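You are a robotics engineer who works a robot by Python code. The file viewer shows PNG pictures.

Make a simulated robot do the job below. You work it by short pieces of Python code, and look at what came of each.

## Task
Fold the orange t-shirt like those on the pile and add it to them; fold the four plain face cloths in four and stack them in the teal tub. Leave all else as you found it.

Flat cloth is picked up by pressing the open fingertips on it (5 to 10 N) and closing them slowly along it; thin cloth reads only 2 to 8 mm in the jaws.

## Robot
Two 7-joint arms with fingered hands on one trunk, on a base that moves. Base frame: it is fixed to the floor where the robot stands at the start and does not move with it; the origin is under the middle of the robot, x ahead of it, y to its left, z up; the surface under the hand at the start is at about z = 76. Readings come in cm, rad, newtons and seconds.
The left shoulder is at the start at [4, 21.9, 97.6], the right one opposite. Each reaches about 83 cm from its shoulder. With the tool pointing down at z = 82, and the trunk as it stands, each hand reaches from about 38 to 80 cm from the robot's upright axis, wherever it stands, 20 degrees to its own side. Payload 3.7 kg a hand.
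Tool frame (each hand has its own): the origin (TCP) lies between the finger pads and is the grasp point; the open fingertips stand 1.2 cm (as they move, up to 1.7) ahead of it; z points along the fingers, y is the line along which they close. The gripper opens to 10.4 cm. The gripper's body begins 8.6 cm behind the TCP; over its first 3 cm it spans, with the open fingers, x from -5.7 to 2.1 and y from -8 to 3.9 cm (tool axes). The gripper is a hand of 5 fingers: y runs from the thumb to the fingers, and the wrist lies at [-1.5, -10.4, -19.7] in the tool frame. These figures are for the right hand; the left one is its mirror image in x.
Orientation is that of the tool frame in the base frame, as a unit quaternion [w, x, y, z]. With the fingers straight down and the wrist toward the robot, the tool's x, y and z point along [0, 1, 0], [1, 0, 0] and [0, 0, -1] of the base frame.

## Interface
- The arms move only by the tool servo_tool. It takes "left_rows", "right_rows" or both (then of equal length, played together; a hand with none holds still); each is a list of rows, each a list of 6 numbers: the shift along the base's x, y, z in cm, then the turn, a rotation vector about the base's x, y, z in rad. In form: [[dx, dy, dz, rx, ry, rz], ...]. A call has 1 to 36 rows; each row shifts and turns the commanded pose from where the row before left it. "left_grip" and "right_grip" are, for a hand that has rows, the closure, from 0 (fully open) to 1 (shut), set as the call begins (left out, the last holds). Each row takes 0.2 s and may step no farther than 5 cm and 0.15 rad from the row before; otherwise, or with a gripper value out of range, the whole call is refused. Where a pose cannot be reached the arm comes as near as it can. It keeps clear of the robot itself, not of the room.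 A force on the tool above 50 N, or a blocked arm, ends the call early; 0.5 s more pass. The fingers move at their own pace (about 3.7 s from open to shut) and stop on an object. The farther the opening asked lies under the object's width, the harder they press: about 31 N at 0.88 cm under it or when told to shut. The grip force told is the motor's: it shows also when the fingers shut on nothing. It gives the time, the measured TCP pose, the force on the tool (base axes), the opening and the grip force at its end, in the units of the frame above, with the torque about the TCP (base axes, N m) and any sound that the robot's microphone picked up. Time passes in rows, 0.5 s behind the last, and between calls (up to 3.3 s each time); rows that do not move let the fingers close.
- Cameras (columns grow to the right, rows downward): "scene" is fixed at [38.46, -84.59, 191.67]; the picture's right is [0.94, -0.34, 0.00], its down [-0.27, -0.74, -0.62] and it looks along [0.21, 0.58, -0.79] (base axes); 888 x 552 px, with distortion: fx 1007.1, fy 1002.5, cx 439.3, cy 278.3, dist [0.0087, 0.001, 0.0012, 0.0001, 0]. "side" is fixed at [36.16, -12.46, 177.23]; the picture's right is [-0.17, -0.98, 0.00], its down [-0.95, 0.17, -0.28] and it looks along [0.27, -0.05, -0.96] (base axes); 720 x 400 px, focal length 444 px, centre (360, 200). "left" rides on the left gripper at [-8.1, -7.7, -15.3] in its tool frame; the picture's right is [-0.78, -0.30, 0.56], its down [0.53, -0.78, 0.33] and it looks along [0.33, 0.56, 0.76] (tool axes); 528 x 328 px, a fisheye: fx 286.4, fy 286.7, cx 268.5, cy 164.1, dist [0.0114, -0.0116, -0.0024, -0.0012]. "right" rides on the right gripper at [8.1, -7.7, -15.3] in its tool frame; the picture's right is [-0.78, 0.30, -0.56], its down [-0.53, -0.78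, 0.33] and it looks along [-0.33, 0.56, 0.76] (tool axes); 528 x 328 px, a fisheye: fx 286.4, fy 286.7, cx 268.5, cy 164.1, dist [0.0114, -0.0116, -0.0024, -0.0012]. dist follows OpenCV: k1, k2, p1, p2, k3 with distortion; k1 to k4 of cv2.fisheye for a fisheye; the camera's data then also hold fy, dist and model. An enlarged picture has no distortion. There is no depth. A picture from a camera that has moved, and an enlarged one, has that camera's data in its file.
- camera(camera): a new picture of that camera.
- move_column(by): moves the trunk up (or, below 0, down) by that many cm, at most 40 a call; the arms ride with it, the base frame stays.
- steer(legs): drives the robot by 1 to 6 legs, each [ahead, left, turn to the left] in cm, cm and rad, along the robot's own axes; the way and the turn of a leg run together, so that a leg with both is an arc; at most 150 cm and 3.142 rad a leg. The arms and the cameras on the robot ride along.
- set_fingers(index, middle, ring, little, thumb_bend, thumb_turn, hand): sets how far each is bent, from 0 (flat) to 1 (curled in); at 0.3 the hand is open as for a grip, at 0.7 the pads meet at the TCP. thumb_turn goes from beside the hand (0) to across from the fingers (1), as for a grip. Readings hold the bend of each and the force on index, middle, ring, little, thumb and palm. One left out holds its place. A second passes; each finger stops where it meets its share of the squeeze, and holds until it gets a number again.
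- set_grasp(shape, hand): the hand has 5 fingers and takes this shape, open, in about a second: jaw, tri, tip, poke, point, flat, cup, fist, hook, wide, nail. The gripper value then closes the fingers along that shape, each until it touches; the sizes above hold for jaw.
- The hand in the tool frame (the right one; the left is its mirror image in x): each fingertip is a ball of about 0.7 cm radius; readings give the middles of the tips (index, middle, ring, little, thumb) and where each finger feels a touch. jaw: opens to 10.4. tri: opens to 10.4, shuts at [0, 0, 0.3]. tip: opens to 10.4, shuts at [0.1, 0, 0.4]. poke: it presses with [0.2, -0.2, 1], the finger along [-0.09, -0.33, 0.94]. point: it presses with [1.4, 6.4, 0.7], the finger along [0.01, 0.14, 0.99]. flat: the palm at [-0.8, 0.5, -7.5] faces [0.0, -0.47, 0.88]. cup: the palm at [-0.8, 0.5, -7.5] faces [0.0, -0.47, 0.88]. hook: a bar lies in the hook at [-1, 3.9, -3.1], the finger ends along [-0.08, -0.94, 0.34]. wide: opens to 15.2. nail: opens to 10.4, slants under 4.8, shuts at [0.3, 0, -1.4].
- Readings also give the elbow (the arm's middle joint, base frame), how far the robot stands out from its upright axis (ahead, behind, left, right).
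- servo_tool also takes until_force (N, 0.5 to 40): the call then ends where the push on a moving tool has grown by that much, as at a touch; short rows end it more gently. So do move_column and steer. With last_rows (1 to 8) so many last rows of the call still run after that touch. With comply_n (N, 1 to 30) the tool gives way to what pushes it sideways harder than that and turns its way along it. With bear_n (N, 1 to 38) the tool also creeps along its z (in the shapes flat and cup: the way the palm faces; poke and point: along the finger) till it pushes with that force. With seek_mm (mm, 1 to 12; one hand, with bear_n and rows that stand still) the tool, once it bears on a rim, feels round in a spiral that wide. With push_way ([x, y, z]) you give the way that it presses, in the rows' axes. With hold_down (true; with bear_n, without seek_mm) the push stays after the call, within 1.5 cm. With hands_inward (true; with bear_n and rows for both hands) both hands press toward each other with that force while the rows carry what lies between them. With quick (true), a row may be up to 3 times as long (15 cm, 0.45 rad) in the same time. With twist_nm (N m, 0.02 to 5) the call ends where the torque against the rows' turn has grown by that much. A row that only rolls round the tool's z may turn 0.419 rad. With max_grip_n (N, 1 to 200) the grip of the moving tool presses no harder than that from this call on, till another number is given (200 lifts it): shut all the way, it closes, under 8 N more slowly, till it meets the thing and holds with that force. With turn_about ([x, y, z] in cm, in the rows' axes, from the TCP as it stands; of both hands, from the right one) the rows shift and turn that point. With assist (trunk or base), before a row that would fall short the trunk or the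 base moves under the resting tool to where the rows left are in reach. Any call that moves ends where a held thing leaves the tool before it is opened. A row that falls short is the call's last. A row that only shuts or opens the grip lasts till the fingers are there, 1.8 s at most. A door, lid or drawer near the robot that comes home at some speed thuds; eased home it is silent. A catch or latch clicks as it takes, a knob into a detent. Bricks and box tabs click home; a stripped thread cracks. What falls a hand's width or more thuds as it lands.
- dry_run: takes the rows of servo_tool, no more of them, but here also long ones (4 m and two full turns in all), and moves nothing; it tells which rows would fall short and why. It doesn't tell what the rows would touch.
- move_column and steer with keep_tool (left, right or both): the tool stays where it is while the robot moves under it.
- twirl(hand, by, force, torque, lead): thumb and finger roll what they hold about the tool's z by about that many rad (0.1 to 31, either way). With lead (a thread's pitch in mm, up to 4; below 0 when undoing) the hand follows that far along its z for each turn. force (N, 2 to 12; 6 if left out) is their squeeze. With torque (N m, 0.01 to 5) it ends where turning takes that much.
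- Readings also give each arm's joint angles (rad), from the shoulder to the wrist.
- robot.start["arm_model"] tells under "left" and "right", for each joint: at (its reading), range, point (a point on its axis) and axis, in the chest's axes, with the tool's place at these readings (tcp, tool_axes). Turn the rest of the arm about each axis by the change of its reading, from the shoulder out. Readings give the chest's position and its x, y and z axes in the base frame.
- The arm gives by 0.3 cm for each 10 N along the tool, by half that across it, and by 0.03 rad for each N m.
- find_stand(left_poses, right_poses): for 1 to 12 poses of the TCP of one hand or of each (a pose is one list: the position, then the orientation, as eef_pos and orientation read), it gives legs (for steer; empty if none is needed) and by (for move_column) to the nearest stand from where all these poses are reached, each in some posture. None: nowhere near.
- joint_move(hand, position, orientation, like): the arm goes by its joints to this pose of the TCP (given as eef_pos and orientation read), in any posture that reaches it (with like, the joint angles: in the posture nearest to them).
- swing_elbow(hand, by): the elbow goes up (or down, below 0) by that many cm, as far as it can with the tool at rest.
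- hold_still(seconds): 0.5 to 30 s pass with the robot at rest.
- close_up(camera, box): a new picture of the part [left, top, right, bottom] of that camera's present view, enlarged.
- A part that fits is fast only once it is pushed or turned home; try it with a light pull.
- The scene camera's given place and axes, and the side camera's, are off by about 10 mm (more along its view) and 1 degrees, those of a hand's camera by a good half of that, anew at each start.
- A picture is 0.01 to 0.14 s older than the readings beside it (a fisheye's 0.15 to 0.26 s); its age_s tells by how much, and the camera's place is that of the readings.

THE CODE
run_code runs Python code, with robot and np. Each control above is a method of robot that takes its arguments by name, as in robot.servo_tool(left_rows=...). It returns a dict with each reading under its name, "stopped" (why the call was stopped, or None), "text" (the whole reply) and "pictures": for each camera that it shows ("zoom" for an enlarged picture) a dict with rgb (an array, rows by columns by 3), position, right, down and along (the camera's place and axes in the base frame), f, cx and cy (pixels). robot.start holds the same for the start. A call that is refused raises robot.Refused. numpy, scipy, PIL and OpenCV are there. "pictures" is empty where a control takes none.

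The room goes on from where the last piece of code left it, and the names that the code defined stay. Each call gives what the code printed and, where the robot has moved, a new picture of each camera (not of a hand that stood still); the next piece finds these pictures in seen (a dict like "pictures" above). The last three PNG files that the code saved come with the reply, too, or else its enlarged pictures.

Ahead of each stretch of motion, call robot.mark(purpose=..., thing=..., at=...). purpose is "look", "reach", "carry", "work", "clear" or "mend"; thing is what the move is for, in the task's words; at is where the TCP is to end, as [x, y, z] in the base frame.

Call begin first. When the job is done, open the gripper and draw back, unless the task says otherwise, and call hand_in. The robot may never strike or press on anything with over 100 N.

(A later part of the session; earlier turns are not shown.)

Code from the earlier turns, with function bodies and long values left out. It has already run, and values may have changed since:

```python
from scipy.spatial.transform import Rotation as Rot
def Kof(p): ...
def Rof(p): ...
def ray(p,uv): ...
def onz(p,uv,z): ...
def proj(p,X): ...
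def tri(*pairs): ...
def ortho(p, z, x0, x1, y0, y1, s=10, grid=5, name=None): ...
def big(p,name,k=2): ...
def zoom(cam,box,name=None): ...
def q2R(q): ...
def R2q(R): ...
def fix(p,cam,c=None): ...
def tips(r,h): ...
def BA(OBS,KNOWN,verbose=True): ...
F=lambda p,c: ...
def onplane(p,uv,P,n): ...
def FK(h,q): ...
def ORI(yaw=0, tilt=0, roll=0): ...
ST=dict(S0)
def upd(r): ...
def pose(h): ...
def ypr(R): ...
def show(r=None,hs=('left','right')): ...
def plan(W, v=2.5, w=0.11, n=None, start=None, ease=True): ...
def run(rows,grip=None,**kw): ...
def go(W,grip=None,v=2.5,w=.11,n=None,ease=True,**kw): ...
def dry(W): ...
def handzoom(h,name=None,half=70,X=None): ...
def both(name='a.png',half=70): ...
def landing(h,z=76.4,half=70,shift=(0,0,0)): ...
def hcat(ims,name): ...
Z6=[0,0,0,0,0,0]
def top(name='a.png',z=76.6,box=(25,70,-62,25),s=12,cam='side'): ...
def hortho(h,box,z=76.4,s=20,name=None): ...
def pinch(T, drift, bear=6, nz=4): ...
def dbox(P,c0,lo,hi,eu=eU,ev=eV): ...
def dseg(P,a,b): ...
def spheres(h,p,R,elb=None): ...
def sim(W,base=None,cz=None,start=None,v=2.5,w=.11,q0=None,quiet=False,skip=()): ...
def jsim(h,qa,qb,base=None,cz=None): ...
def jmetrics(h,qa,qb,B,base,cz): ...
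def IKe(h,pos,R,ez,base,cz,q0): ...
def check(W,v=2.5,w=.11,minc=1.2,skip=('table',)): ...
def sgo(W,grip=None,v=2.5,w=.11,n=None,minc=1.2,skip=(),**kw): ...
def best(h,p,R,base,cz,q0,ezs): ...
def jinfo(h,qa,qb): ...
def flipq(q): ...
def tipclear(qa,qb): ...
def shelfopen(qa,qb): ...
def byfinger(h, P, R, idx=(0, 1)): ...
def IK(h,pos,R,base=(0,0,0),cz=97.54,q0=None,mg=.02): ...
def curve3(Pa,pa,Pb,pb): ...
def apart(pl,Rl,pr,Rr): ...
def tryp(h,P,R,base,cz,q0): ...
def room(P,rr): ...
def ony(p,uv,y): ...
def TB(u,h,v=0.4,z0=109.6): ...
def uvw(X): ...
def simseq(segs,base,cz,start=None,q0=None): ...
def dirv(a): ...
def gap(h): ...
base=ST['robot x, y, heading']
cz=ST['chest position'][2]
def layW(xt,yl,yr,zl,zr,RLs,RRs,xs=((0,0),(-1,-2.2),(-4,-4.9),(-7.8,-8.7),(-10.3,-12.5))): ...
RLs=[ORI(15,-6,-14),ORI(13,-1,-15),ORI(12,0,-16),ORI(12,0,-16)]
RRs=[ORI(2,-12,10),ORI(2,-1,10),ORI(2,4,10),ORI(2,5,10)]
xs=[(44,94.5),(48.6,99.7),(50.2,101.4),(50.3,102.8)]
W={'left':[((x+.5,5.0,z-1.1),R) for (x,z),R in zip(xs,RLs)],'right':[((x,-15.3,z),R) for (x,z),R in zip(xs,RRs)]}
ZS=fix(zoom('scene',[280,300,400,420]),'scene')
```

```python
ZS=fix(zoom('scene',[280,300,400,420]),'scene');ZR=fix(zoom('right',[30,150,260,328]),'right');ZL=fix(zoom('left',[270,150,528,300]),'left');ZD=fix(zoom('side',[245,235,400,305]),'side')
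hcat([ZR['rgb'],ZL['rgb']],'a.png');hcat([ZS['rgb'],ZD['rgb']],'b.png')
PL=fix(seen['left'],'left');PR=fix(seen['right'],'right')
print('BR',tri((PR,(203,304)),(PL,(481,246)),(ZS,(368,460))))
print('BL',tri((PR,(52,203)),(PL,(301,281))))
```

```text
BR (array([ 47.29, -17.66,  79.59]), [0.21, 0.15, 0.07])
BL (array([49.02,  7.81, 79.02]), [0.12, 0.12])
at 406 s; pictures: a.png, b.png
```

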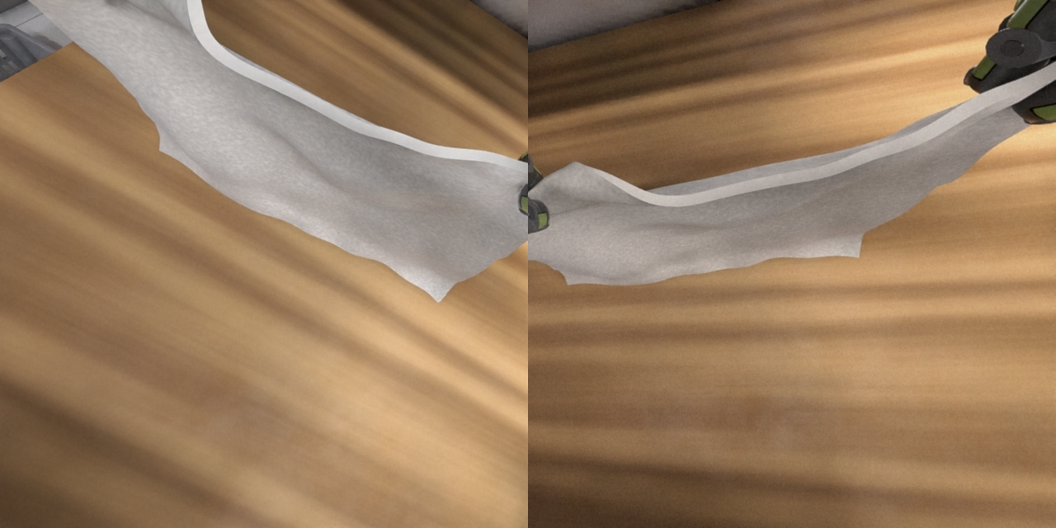

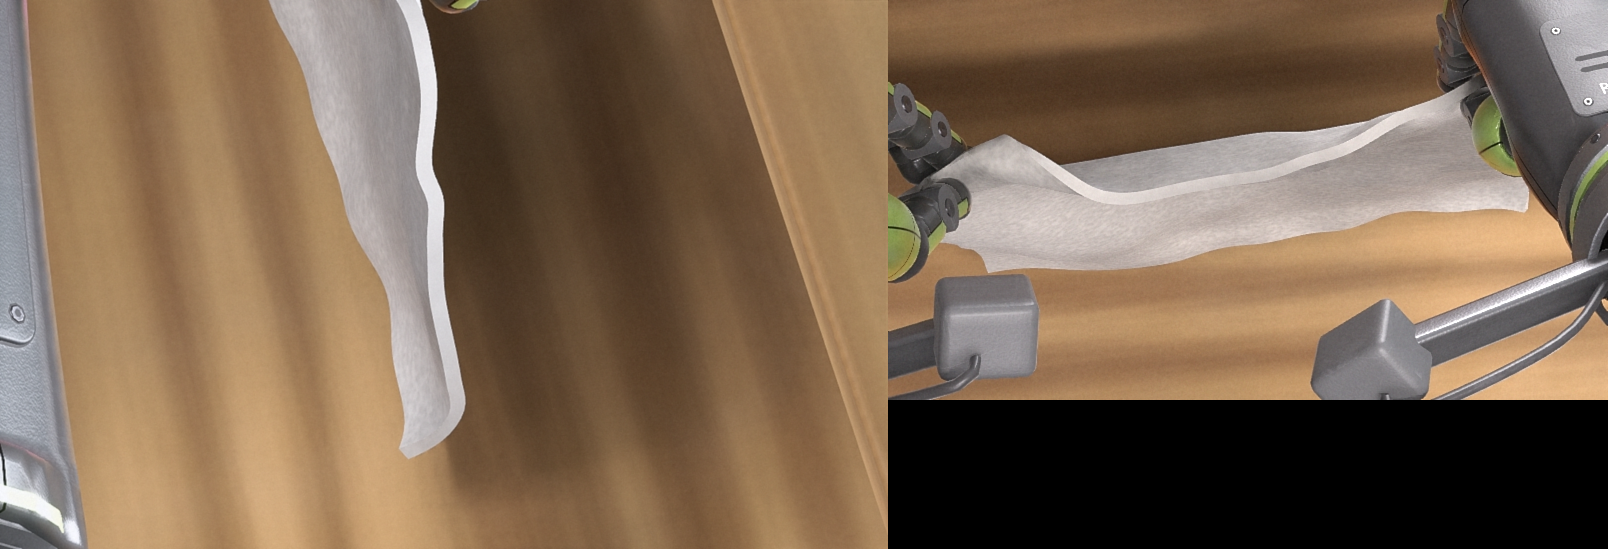

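```python
xs=[(46.5,102.8),(43.3,102.2),(43.7,100),(45.6,98),(48.6,94.8),(51.6,91),(53.4,87.5)]
RLs=[ORI(*a) for a in [(5,-8,-16),(-2,-14,-16),(-5,-13,-16),(-9,-9,-15),(-15,-2,-13),(-21,5,-10),(-26,11,-8)]]
RRs=[ORI(*a) for a in [(3,-10,8),(4,-22,7),(4,-21,7),(4,-15,7),(4,-5,7),(4,5,7),(4,12,7)]]
W={'left':[((x+.3,5.2,z-.7),R) for (x,z),R in zip(xs,RLs)],'right':[((x,-15.3,z),R) for (x,z),R in zip(xs,RRs)]}
sim(W);bad=check(W,1.4,.09,skip=());print(bad)
W2={'left':[((50.5,5.2,84),ORI(-30,18,-5)),((47,5.2,81),ORI(-34,24,-3)),((45.5,5.2,79),ORI(-35,26,0))],'right':[((50.3,-15.3,84.6),ORI(4,20,5)),((47,-15.3,81.3),ORI(4,28,3)),((45.5,-15.3,79),ORI(4,32,0))]}
simseq([('a',W),('b',W2)],ST['robot x, y, heading'],ST['chest position'][2]);
```

```text
left rows 14 ikerr 0.0 {'shelf': (3.8, 0)} q [ 1.39  0.7  -2.05  2.06  0.17 -0.78  1.67] elb [ 39.  41. 117.]
right rows 14 ikerr 0.0 {'shelf': (2.0, 0)} q [ 0.78  0.98 -1.38  2.21  0.11 -1.09  1.46] elb [ 29. -47. 109.]
hands apart 5.5 0
[]
a: l e0.0 j2 0.60 j4 2.06..2.42 j6 -1.34..-0.78 {} | r e0.0 j2 0.97 j4 2.21..2.46 j6 -1.62..-1.09 {'shelf': 2.0} |  apart 5.5
b: l e0.0 j2 0.71 j4 2.05..2.10 j6 -0.95..-0.81 {} | r e0.0 j2 0.87 j4 2.07..2.24 j6 -1.27..-1.10 {} |  apart 9.7
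at 406 s; pictures: none, as the robot has not moved
```

```python
robot.mark(purpose='work',thing='white face cloth',at=[53.4,-15.3,87.5])
r=sgo(W,v=1.4,w=.09);print(gap('left'),gap('right'))
top('a.png',z=76.4,box=(32,62,-26,20),s=18)
hcat([hortho('left',(36,60,-22,14),s=18),hortho('right',(36,60,-22,14),s=18)],'b.png')
zoom('scene',[260,320,420,440],'c.png');
```

```text
left [53.67  5.18 86.81] ytr [-25.8  11.   -7.8] F [-0.2, -0.5, -0.2] open 0.0 gf 30.9 ff [0.0, 0.0, 0.0, 0.1, 0.0, 0.0] elb [ 39.  41. 117.] q [ 1.38  0.71 -2.04  2.08  0.16 -0.8   1.67]
right [ 53.42 -15.33  87.58] ytr [ 4.  12.1  7.2] F [0.9, 0.6, 0.3] open 0.0 gf 31.0 ff [0.0, 0.0, 0.0, 0.0, 0.0, 0.0] elb [ 29. -47. 109.] q [ 0.78  0.98 -1.38  2.23  0.1  -1.1   1.46]
["left joints allow a turn about the tool's z of: [5.76, -2.094]", "right joints allow a turn about the tool's z of: [1.047, -1.047]", 'stops so far: 1']
base [10.37, -0.03, 0.004] chest z 122.44 t 412.7
1.47 1.06
at 413 s; pictures: scene, right, left, side, a.png, b.png, c.png
```

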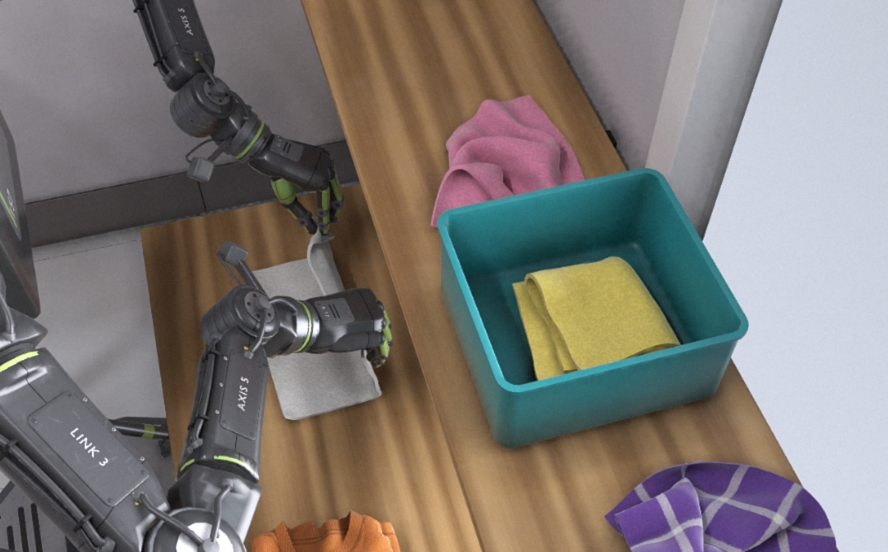

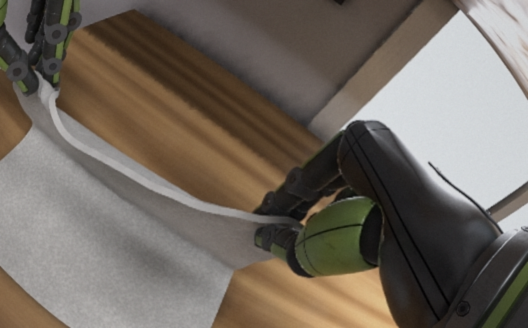

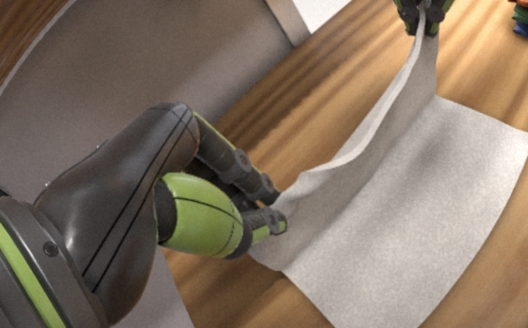

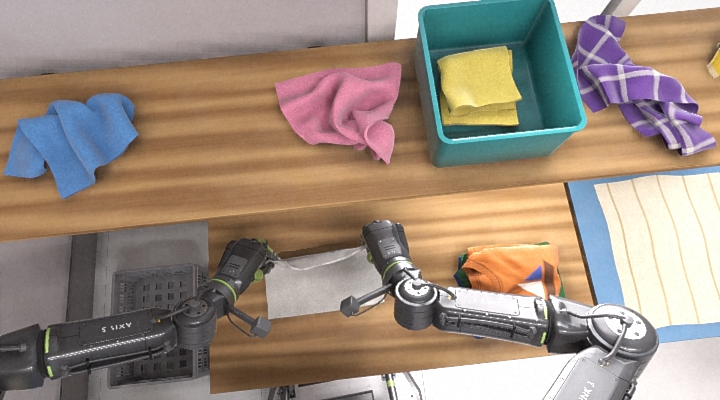

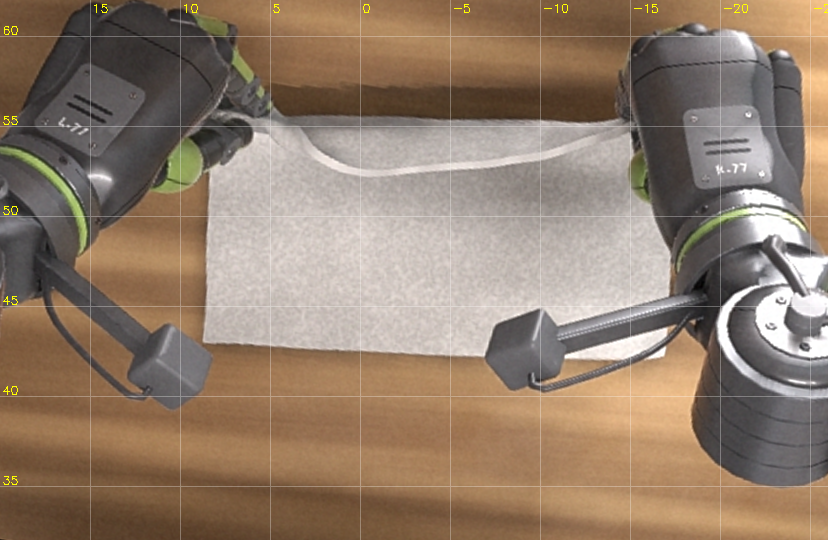

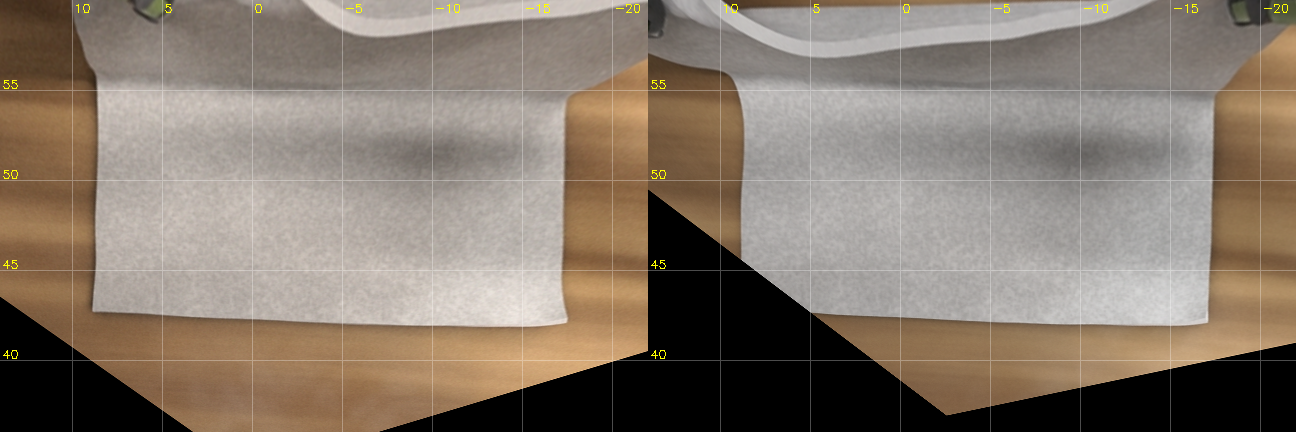

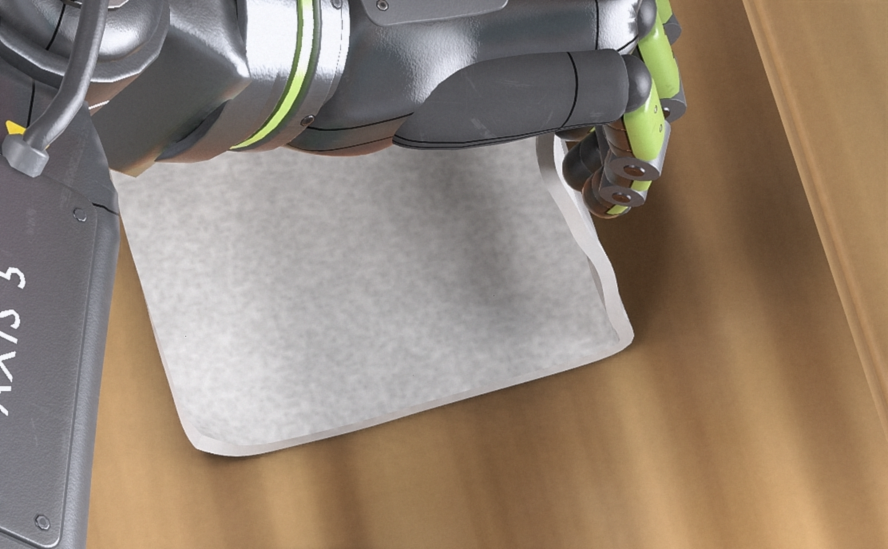

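```python
W2={'left':[((50.6,5.1,84.2),ORI(-30,18,-5)),((47.2,5.0,81.3),ORI(-34,24,-3)),((45.5,5.0,79.3),ORI(-35,27,0))],
    'right':[((50,-15.4,84.8),ORI(3,20,5)),((46,-15.5,81.6),ORI(0,28,3)),((44.1,-15.55,79.3),ORI(-2,33,0))]}
robot.mark(purpose='work',thing='white face cloth',at=[44.1,-15.5,79.3])
r=sgo(W2,v=1.4,skip=('table',));print(gap('left'),gap('right'))
top('a.png',z=76.6,box=(32,62,-26,20),s=18)
both('b.png',85)
zoom('scene',[260,320,420,440],'c.png');
```

```text
left [45.47  4.97 79.34] ytr [-35.5  27.1  -0.2] F [-0.1, -0.3, -0.4] open 0.0 gf 30.9 ff [0.0, 0.0, 0.0, 0.0, 0.1, 0.0] elb [ 33.  42. 107.] q [ 0.91  0.76 -2.05  2.06 -0.74 -0.94  1.83]
right [ 44.07 -15.47  79.29] ytr [-1.9 33.1 -0.1] F [1.7, 1.1, 0.2] open 0.0 gf 31.6 ff [0.0, 0.0, 0.0, 0.0, 0.1, 0.0] elb [ 21. -44. 100.] q [ 0.29  0.81 -1.57  2.09 -0.94 -1.43  1.82]
["left joints allow a turn about the tool's z of: [5.061, -2.443]", "right joints allow a turn about the tool's z of: [2.443, -5.236]", 'stops so far: 1']
base [10.37, -0.03, 0.004] chest z 122.34 t 415.5
1.48 1.15
at 415 s; pictures: scene, right, left, side, a.png, b.png, c.png
```

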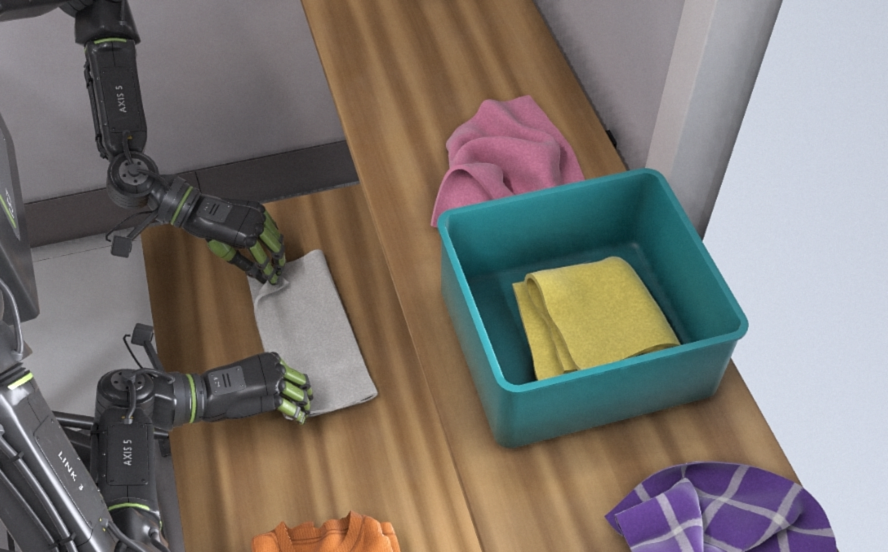

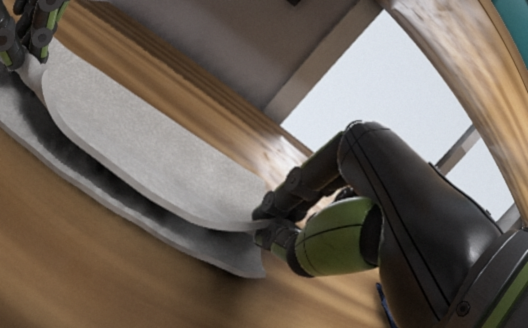

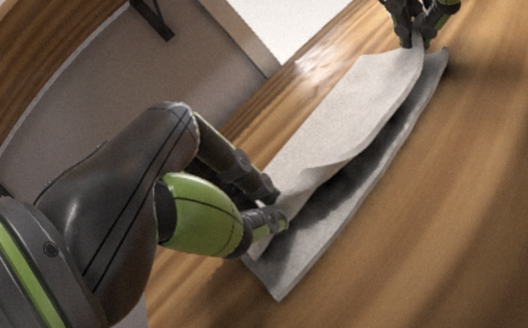

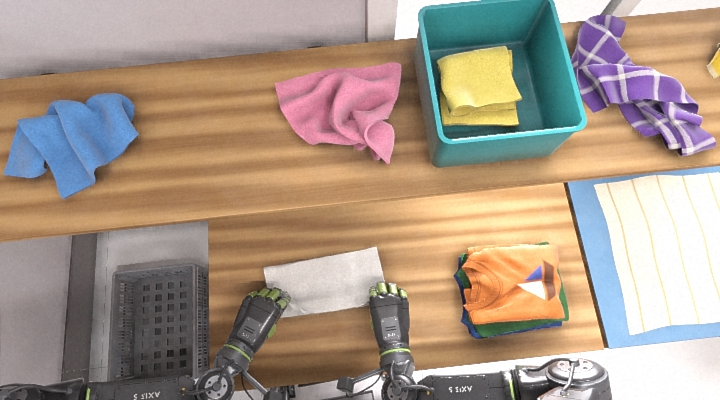

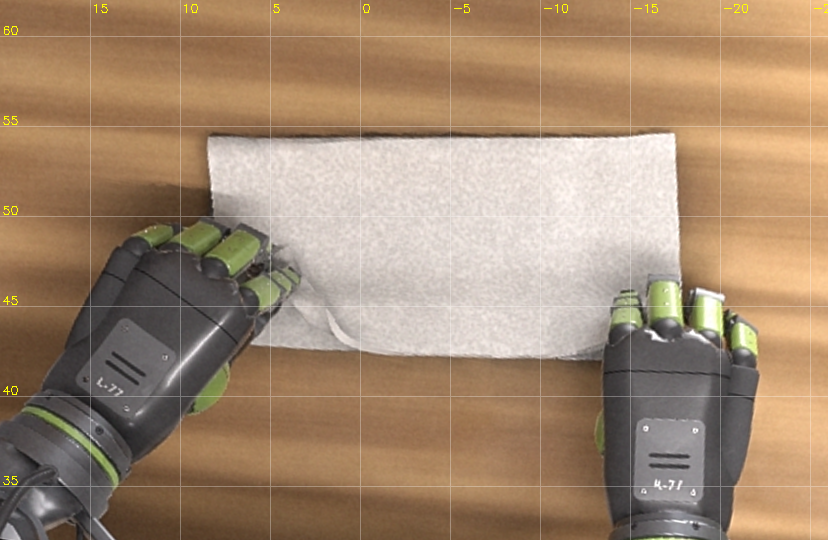

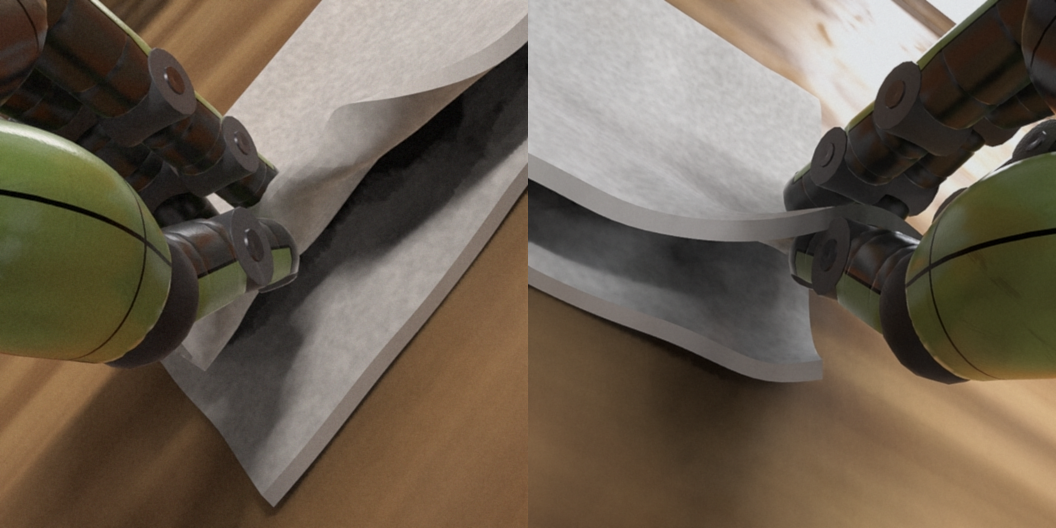

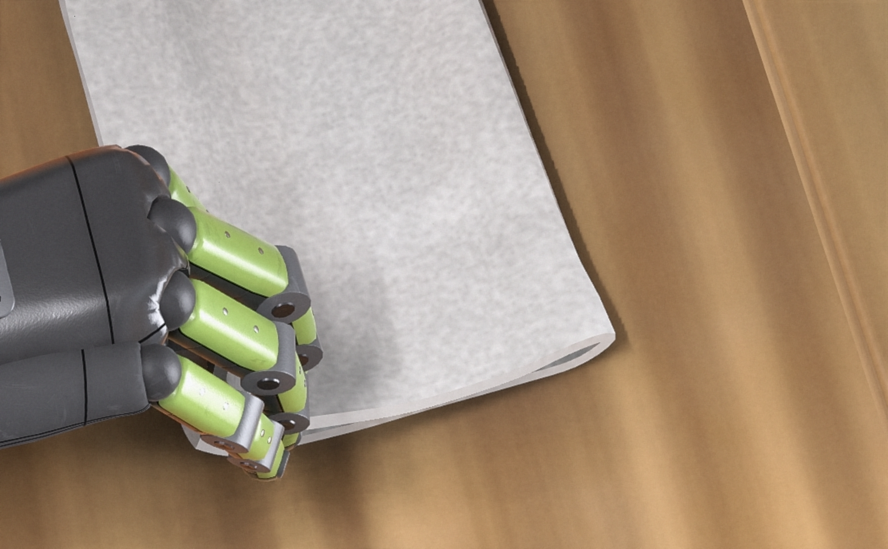

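```python
robot.mark(purpose='clear',thing='white face cloth',at=[45,-9,85])
r=run({'left':[[0,0,-.12,0,0,0]]*4,'right':[[0,0,-.12,0,0,0]]*4},grip=.83)
W={'left':[((42.5,6.8,79.1),ORI(-35,25,0)),((41,9,82),ORI(-30,15,0)),((45,16,89),ORI(-15,3,0))],
   'right':[((41,-15.6,79.6),ORI(-1,31,0)),((41,-15,83.5),ORI(15,18,0)),((46,-11,85.5),ORI(62,2,0))]}
sim(W)
r=sgo(W,v=1.6,skip=('table',));print(gap('left'),gap('right'))
top('a.png',z=76.8,box=(32,62,-26,20),s=18)
hcat([hortho('left',(36,60,-22,14),z=76.8,s=18),hortho('right',(36,60,-22,14),z=76.8,s=18)],'b.png')
```

```text
left rows 15 ikerr 0.0 {'table': (4.4, 0)} q [ 1.32  1.03 -1.98  2.45  0.26 -1.17  1.52] elb [ 31.  48. 117.]
right rows 15 ikerr 0.0 {'table': (3.9, 0)} q [ 1.32  0.97 -1.95  2.14  0.83 -0.53  0.42] elb [ 33. -47. 117.]
hands apart 9.2 0
left [44.99 15.9  88.89] ytr [-14.9   3.   -0.2] F [-0.1, 0.2, -0.5] open 1.93 gf 0.0 ff [0.0, 0.0, 0.0, 0.0, 0.0, 0.0] elb [ 31.  48. 117.] q [ 1.31  1.04 -1.98  2.46  0.25 -1.17  1.52]
right [ 46.02 -11.03  85.49] ytr [61.9  1.7 -0.2] F [0.4, -0.5, 0.2] open 1.88 gf 0.1 ff [0.0, 0.1, 0.0, 0.0, 0.0, 0.0] elb [ 33. -47. 116.] q [ 1.29  0.97 -1.91  2.15  0.82 -0.56  0.41]
["left joints allow a turn about the tool's z of: [0.873, -1.396]", "right joints allow a turn about the tool's z of: [2.269, -0.175]", 'stops so far: 1']
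base [10.37, -0.03, 0.004] chest z 122.37 t 420.9
3.37 3.29
at 421 s; pictures: scene, right, left, side, a.png, b.png
```

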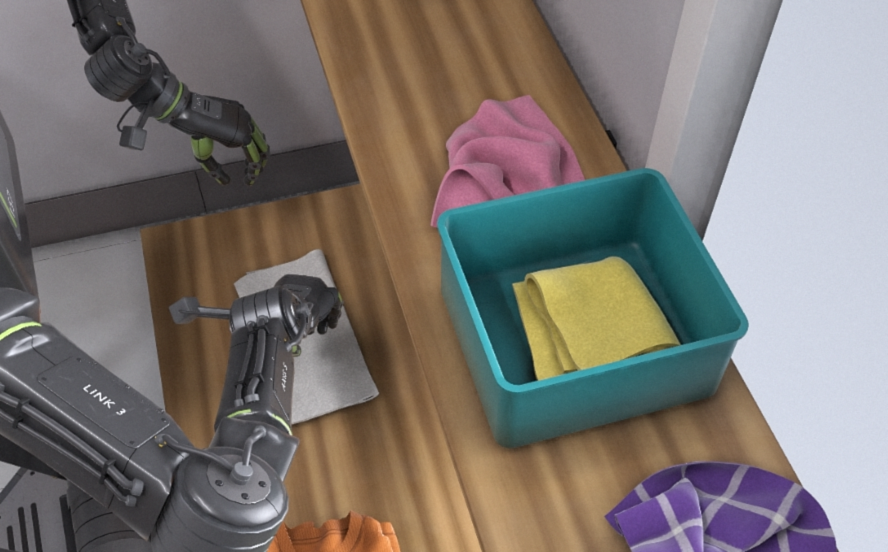

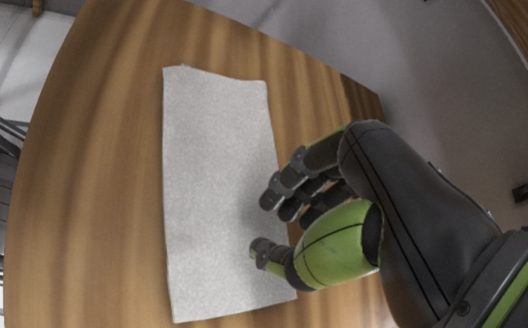

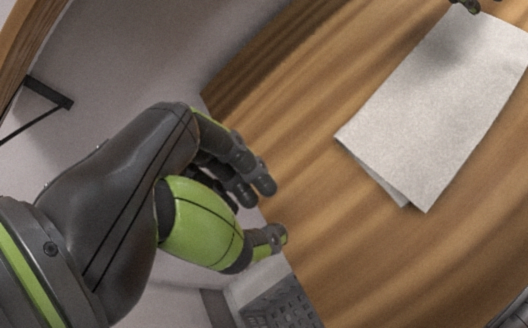

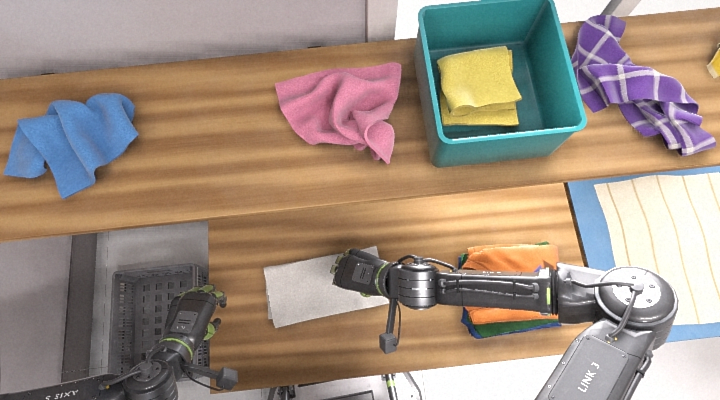

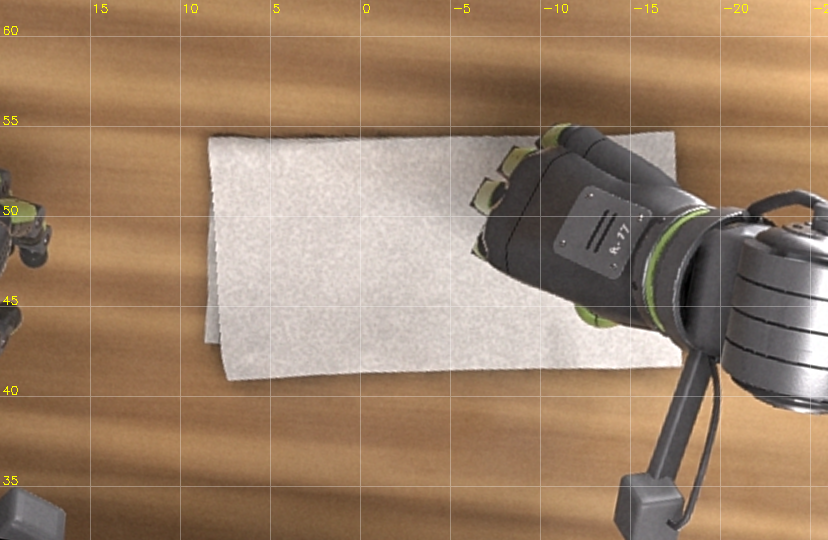

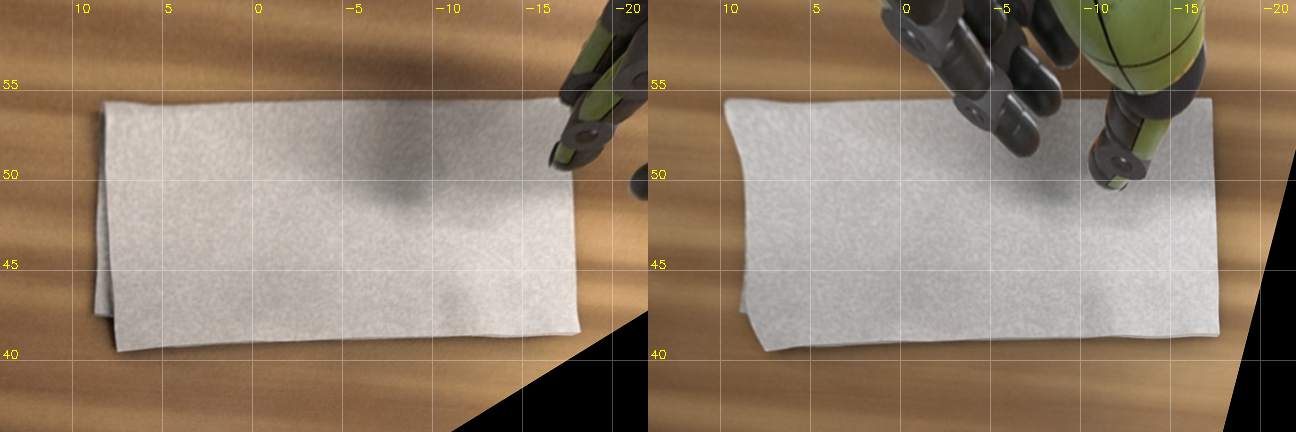

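```python
R=ORI(90,0);P=np.array([47.7,-5.35,78.0])
W={'right':[(P+[-.3,-1,3.3],ORI(85,0)),(P,R)]}
sim(W); print(check(W))
rows=plan(W,1.5,.08);d=robot.dry_run(right_rows=rows['right']);print(d['text'])
p,R_=pose('right');q=np.array(ST['right_joint angles'])
for rw in rows['right']:
    p=p+rw[:3];R_=Rot.from_rotvec(rw[3:]).as_matrix()@R_;q,e,pts=IK('right',p,R_,base,cz,q);print(q.round(2),pts[3].round(0))
```

```text
right rows 7 ikerr 0.0 {'shelf': (5.5, 4), 'table': (3.9, 6)} q [ 1.28  0.61 -2.03  1.71  1.65 -0.42 -0.66] elb [ 40. -39. 114.]
hands apart 16.0 5
[]
every row is in reach
right fingertips at the last pose, as now bent (base frame): [[47.1, -3.8, 77.5], [48.8, -3.8, 77.5], [50.5, -3.8, 77.9], [51.9, -3.5, 79.1], [47.7, -7.1, 77.6]]
[ 1.32  0.93 -1.94  2.12  0.89 -0.53  0.34] [ 34. -46. 117.]
[ 1.35  0.88 -1.97  2.08  0.96 -0.5   0.25] [ 35. -45. 117.]
[ 1.38  0.83 -2.02  2.02  1.06 -0.46  0.14] [ 37. -44. 117.]
[ 1.41  0.77 -2.07  1.97  1.19 -0.41 -0.  ] [ 38. -43. 118.]
[ 1.41  0.71 -2.09  1.9   1.35 -0.39 -0.19] [ 39. -41. 117.]
[ 1.39  0.67 -2.08  1.84  1.5  -0.4  -0.4 ] [ 40. -40. 117.]
[ 1.35  0.65 -2.07  1.79  1.56 -0.4  -0.5 ] [ 40. -39. 116.]
[ 1.32  0.62 -2.05  1.75  1.61 -0.41 -0.59] [ 40. -39. 115.]
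[ 1.29  0.61 -2.04  1.71  1.65 -0.42 -0.66] [ 40. -38. 114.]
at 421 s; pictures: scene, side
```

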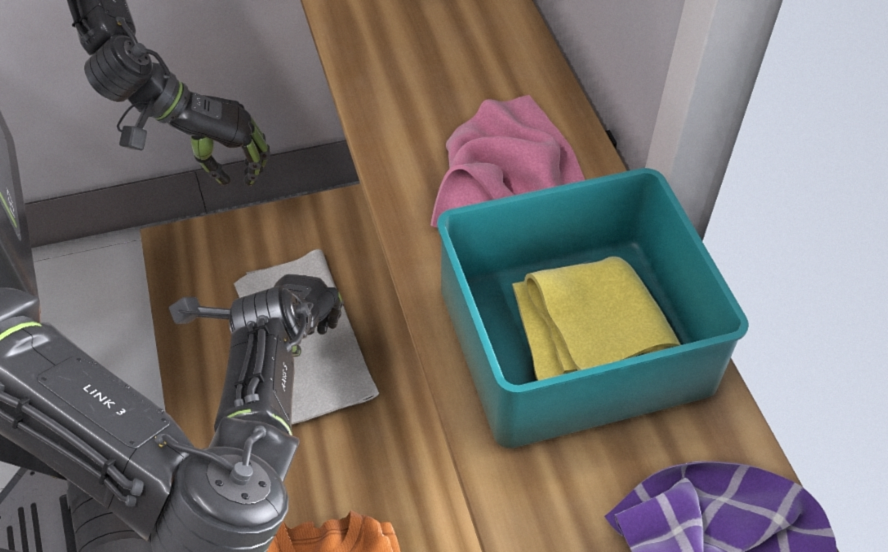

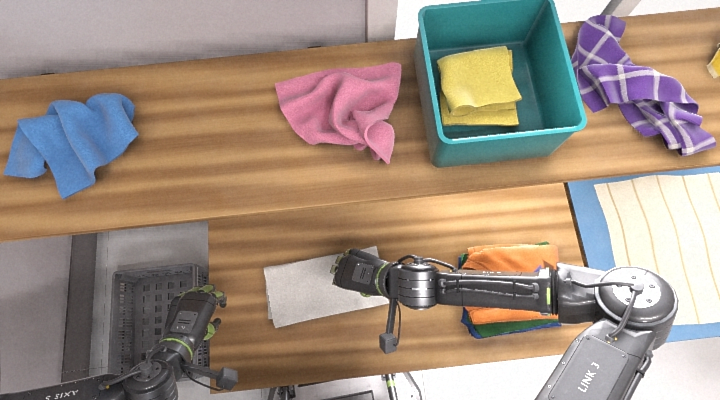

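```python
robot.mark(purpose='reach',thing='white face cloth',at=P.tolist())
r=sgo(W,grip=.47,v=1.3,w=.07,skip=('table',))
r=run({'right':[Z6]*4},bear_n=6);show(r,['right'])
r=run({'right':[Z6]*10},grip=1.0,bear_n=6);show(r,['right']);print(gap('right'))
handzoom('right','b.png',100)
top('c.png',z=76.8,box=(32,62,-26,20),s=18);
```

```text
right [47.65 -5.37 78.  ] ytr [90.1  0.6  0.2] F [0.2, -0.1, 0.5] open 5.45 gf 0.1 ff [0.0, 0.0, 0.1, 0.0, 0.0, 0.0] elb [ 41. -39. 115.] q [ 1.32  0.6  -2.09  1.72  1.69 -0.38 -0.67]
["right joints allow a turn about the tool's z of: [0.0, -2.793]", 'stops so far: 1']
base [10.37, -0.03, 0.004] chest z 122.31 t 424.1
right [47.69 -5.37 77.53] ytr [90.   0.6  0.2] F [-0.5, -0.8, 5.3] open 5.45 gf 0.2 ff [0.1, 0.0, 0.1, 0.0, 0.0, 0.0] elb [ 41. -38. 114.] q [ 1.31  0.6  -2.08  1.71  1.7  -0.38 -0.69]
["right joints allow a turn about the tool's z of: [0.0, -2.793]", 'stops so far: 1']
base [10.37, -0.03, 0.003] chest z 122.33 t 425.4
right [47.79 -5.32 77.66] ytr [90.1  0.3  0.2] F [-0.2, -0.7, 6.4] open 0.0 gf 30.8 ff [0.1, 0.1, 0.0, 0.0, 0.0, 0.0] elb [ 41. -38. 114.] q [ 1.31  0.59 -2.08  1.71  1.69 -0.38 -0.67]
["right joints allow a turn about the tool's z of: [0.0, -2.793]", 'stops so far: 1']
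base [10.37, -0.03, 0.003] chest z 122.33 t 430.2
1.98
at 430 s; pictures: scene, right, side, b.png, c.png
```

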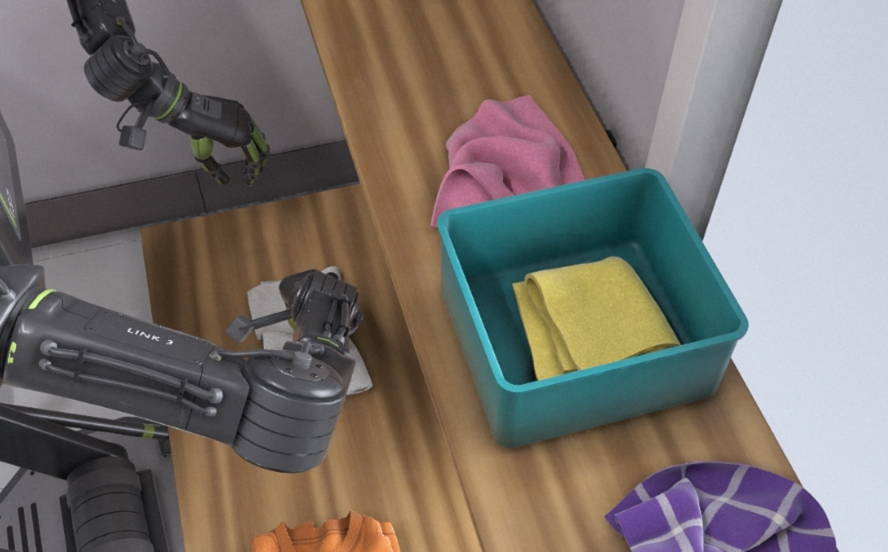

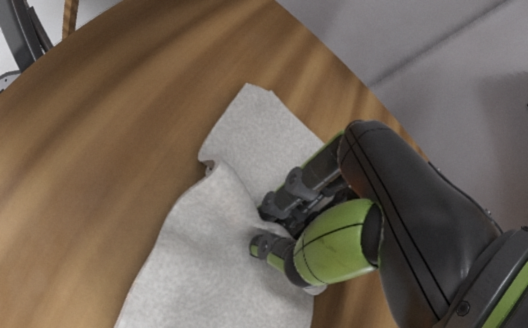

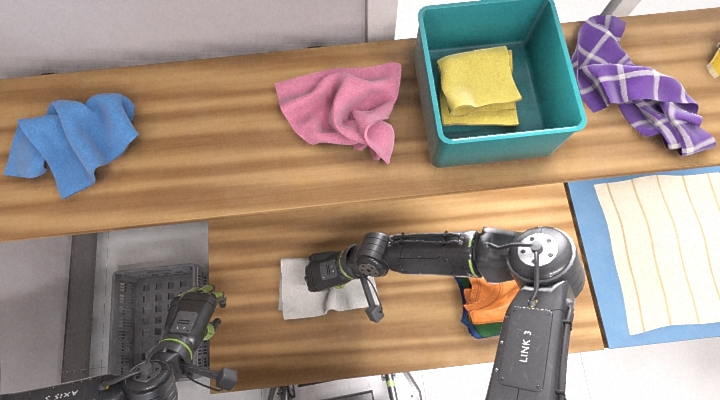

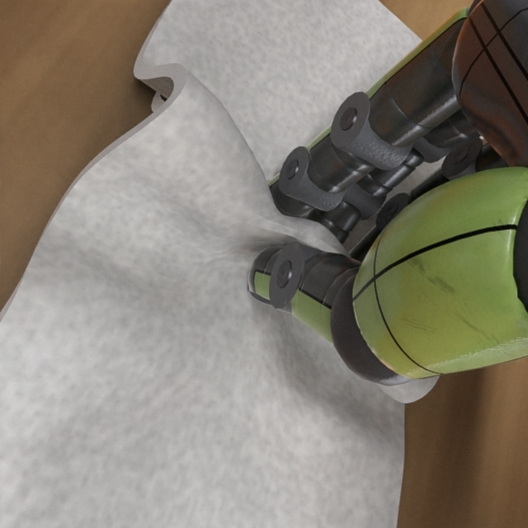

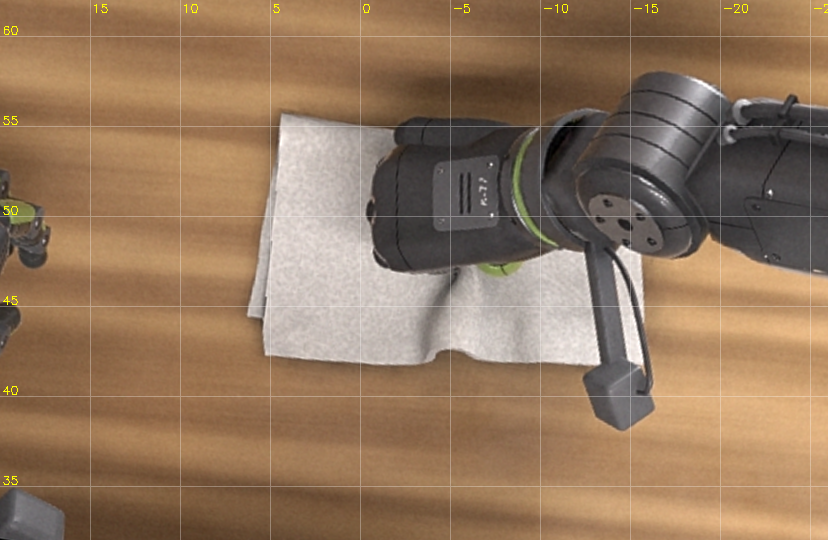

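```python
W={'right':[((47.2,-5.6,84),ORI(90,0)),((46.5,-7,91),ORI(84,0)),((47.5,-11,98),ORI(45,0)),((49,-15,105),ORI(-4,2))]}
sim(W);bad=check(W,1.8,.08);print(bad)
if not bad:
    robot.mark(purpose='work',thing='white face cloth',at=[49,-15,105])
    r=sgo(W,v=1.8,w=.08,skip=('table',));print(gap('right'))
```

```text
right rows 24 ikerr 0.0 {'shelf': (2.6, 19), 'table': (4.9, 0)} q [ 1.82  0.87 -1.75  2.46  1.   -1.52  1.7 ] elb [ 36. -45. 128.]
hands apart 14.9 4
[]
right [ 48.91 -15.12 104.78] ytr [-4.   1.8 -0.4] F [0.5, -0.1, 0.1] open 0.0 gf 30.8 ff [0.1, 0.0, 0.1, 0.0, 0.1, 0.0] elb [ 36. -45. 128.] q [ 1.83  0.86 -1.76  2.47  1.01 -1.53  1.72]
["right joints allow a turn about the tool's z of: [1.396, -4.538]", 'stops so far: 1']
base [10.37, -0.03, 0.004] chest z 122.31 t 437.2
1.78
at 437 s; pictures: scene, right, side
```

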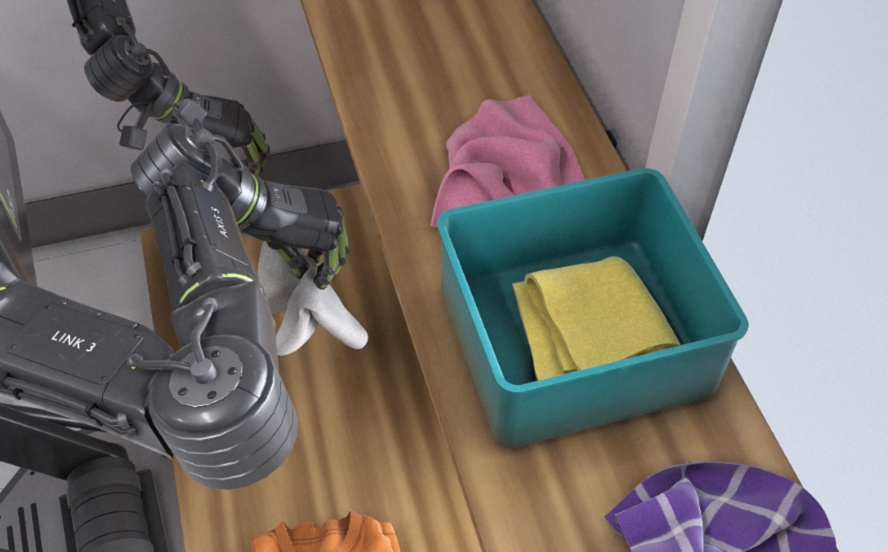

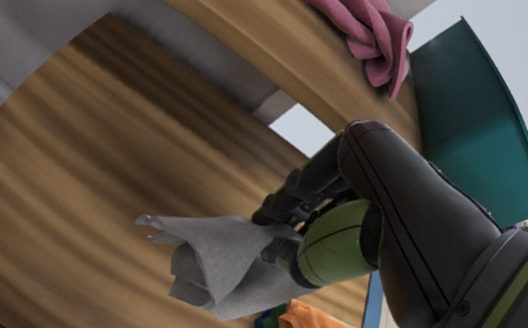

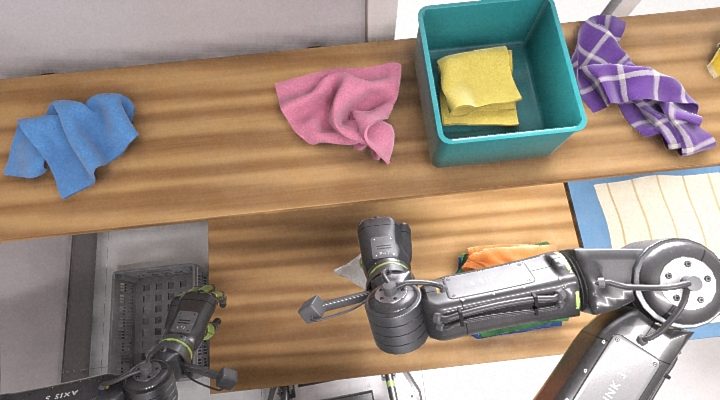

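```python
A=fix(zoom('scene',[245,235,385,375],'a.png'),'scene');B=fix(zoom('right',[120,170,330,328]),'right');D=fix(zoom('side',[320,225,420,305]),'side');hcat([B['rgb'],D['rgb']],'b.png')
```

```text
at 438 s; pictures: a.png, b.png
```

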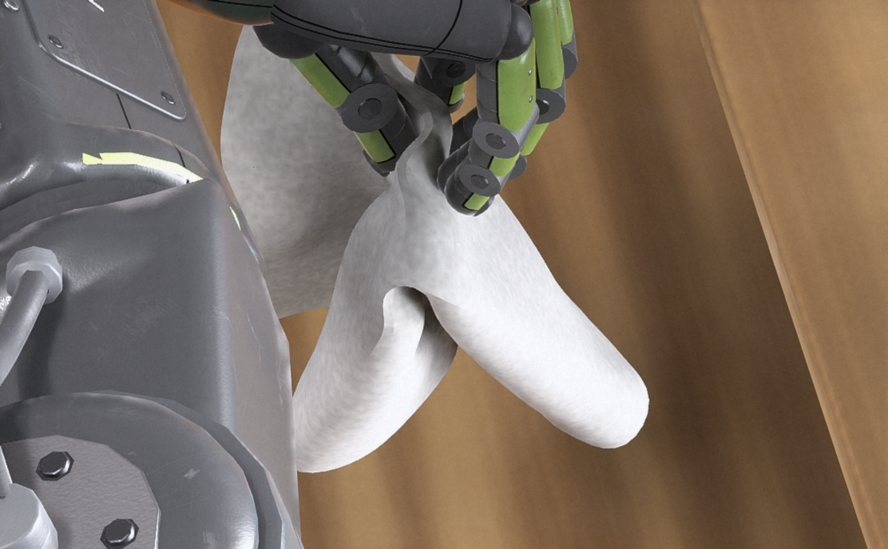

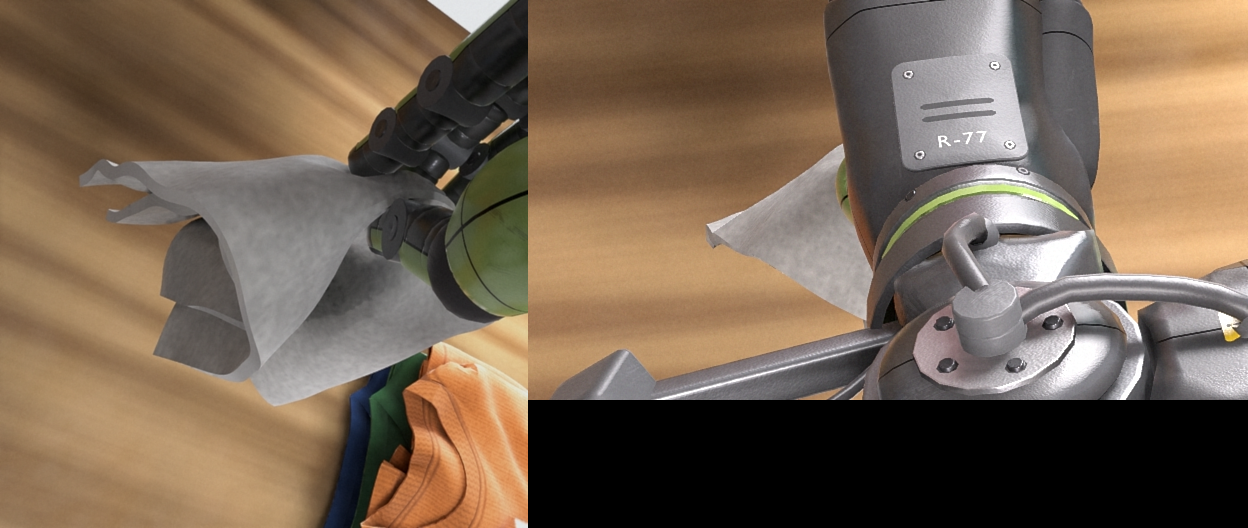

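```python
hcat([top(None,z=110,box=(60,86,16,46),s=28)],'a.png');zoom('side',[0,80,150,205],'b.png')
Wr=[((49.5,-22,116),ORI(-4,8)),((51.5,-31,124),ORI(-4,12)),(TB(-13,15.5,.9),ORI(-4,12)),(TB(-8.5,14.3,.9),ORI(-4,10))]
Wr2=[(TB(-5,11.5,.9),ORI(-4,8)),(TB(-1.5,8.8,.9),ORI(-4,6)),(TB(2,7.3,.9),ORI(-4,5)),(TB(5.2,6,.9),ORI(-4,3))]
Wl=[((48,20,104),ORI(-5,2)),((52,25,117),ORI(5,8)),((58,28,119),ORI(14,6)),((62,30,118),ORI(20,4))]
simseq([('a',{'right':Wr,'left':Wl}),('b',{'right':Wr2})],ST['robot x, y, heading'],ST['chest position'][2]);
```

```text
a: l e1.1 j2 0.61 j4 1.88..2.49 j6 -1.99..-1.18 {} | r e0.0 j2 0.89 j4 1.81..2.48 j6 -1.54..-1.36 {'shelf': 2.9} |  apart 18.9
b: r e0.0 j2 0.87 j4 1.18..1.77 j6 -1.33..-1.13 {'tub': 1.1} |  apart 40.8
at 438 s; pictures: a.png, b.png
```

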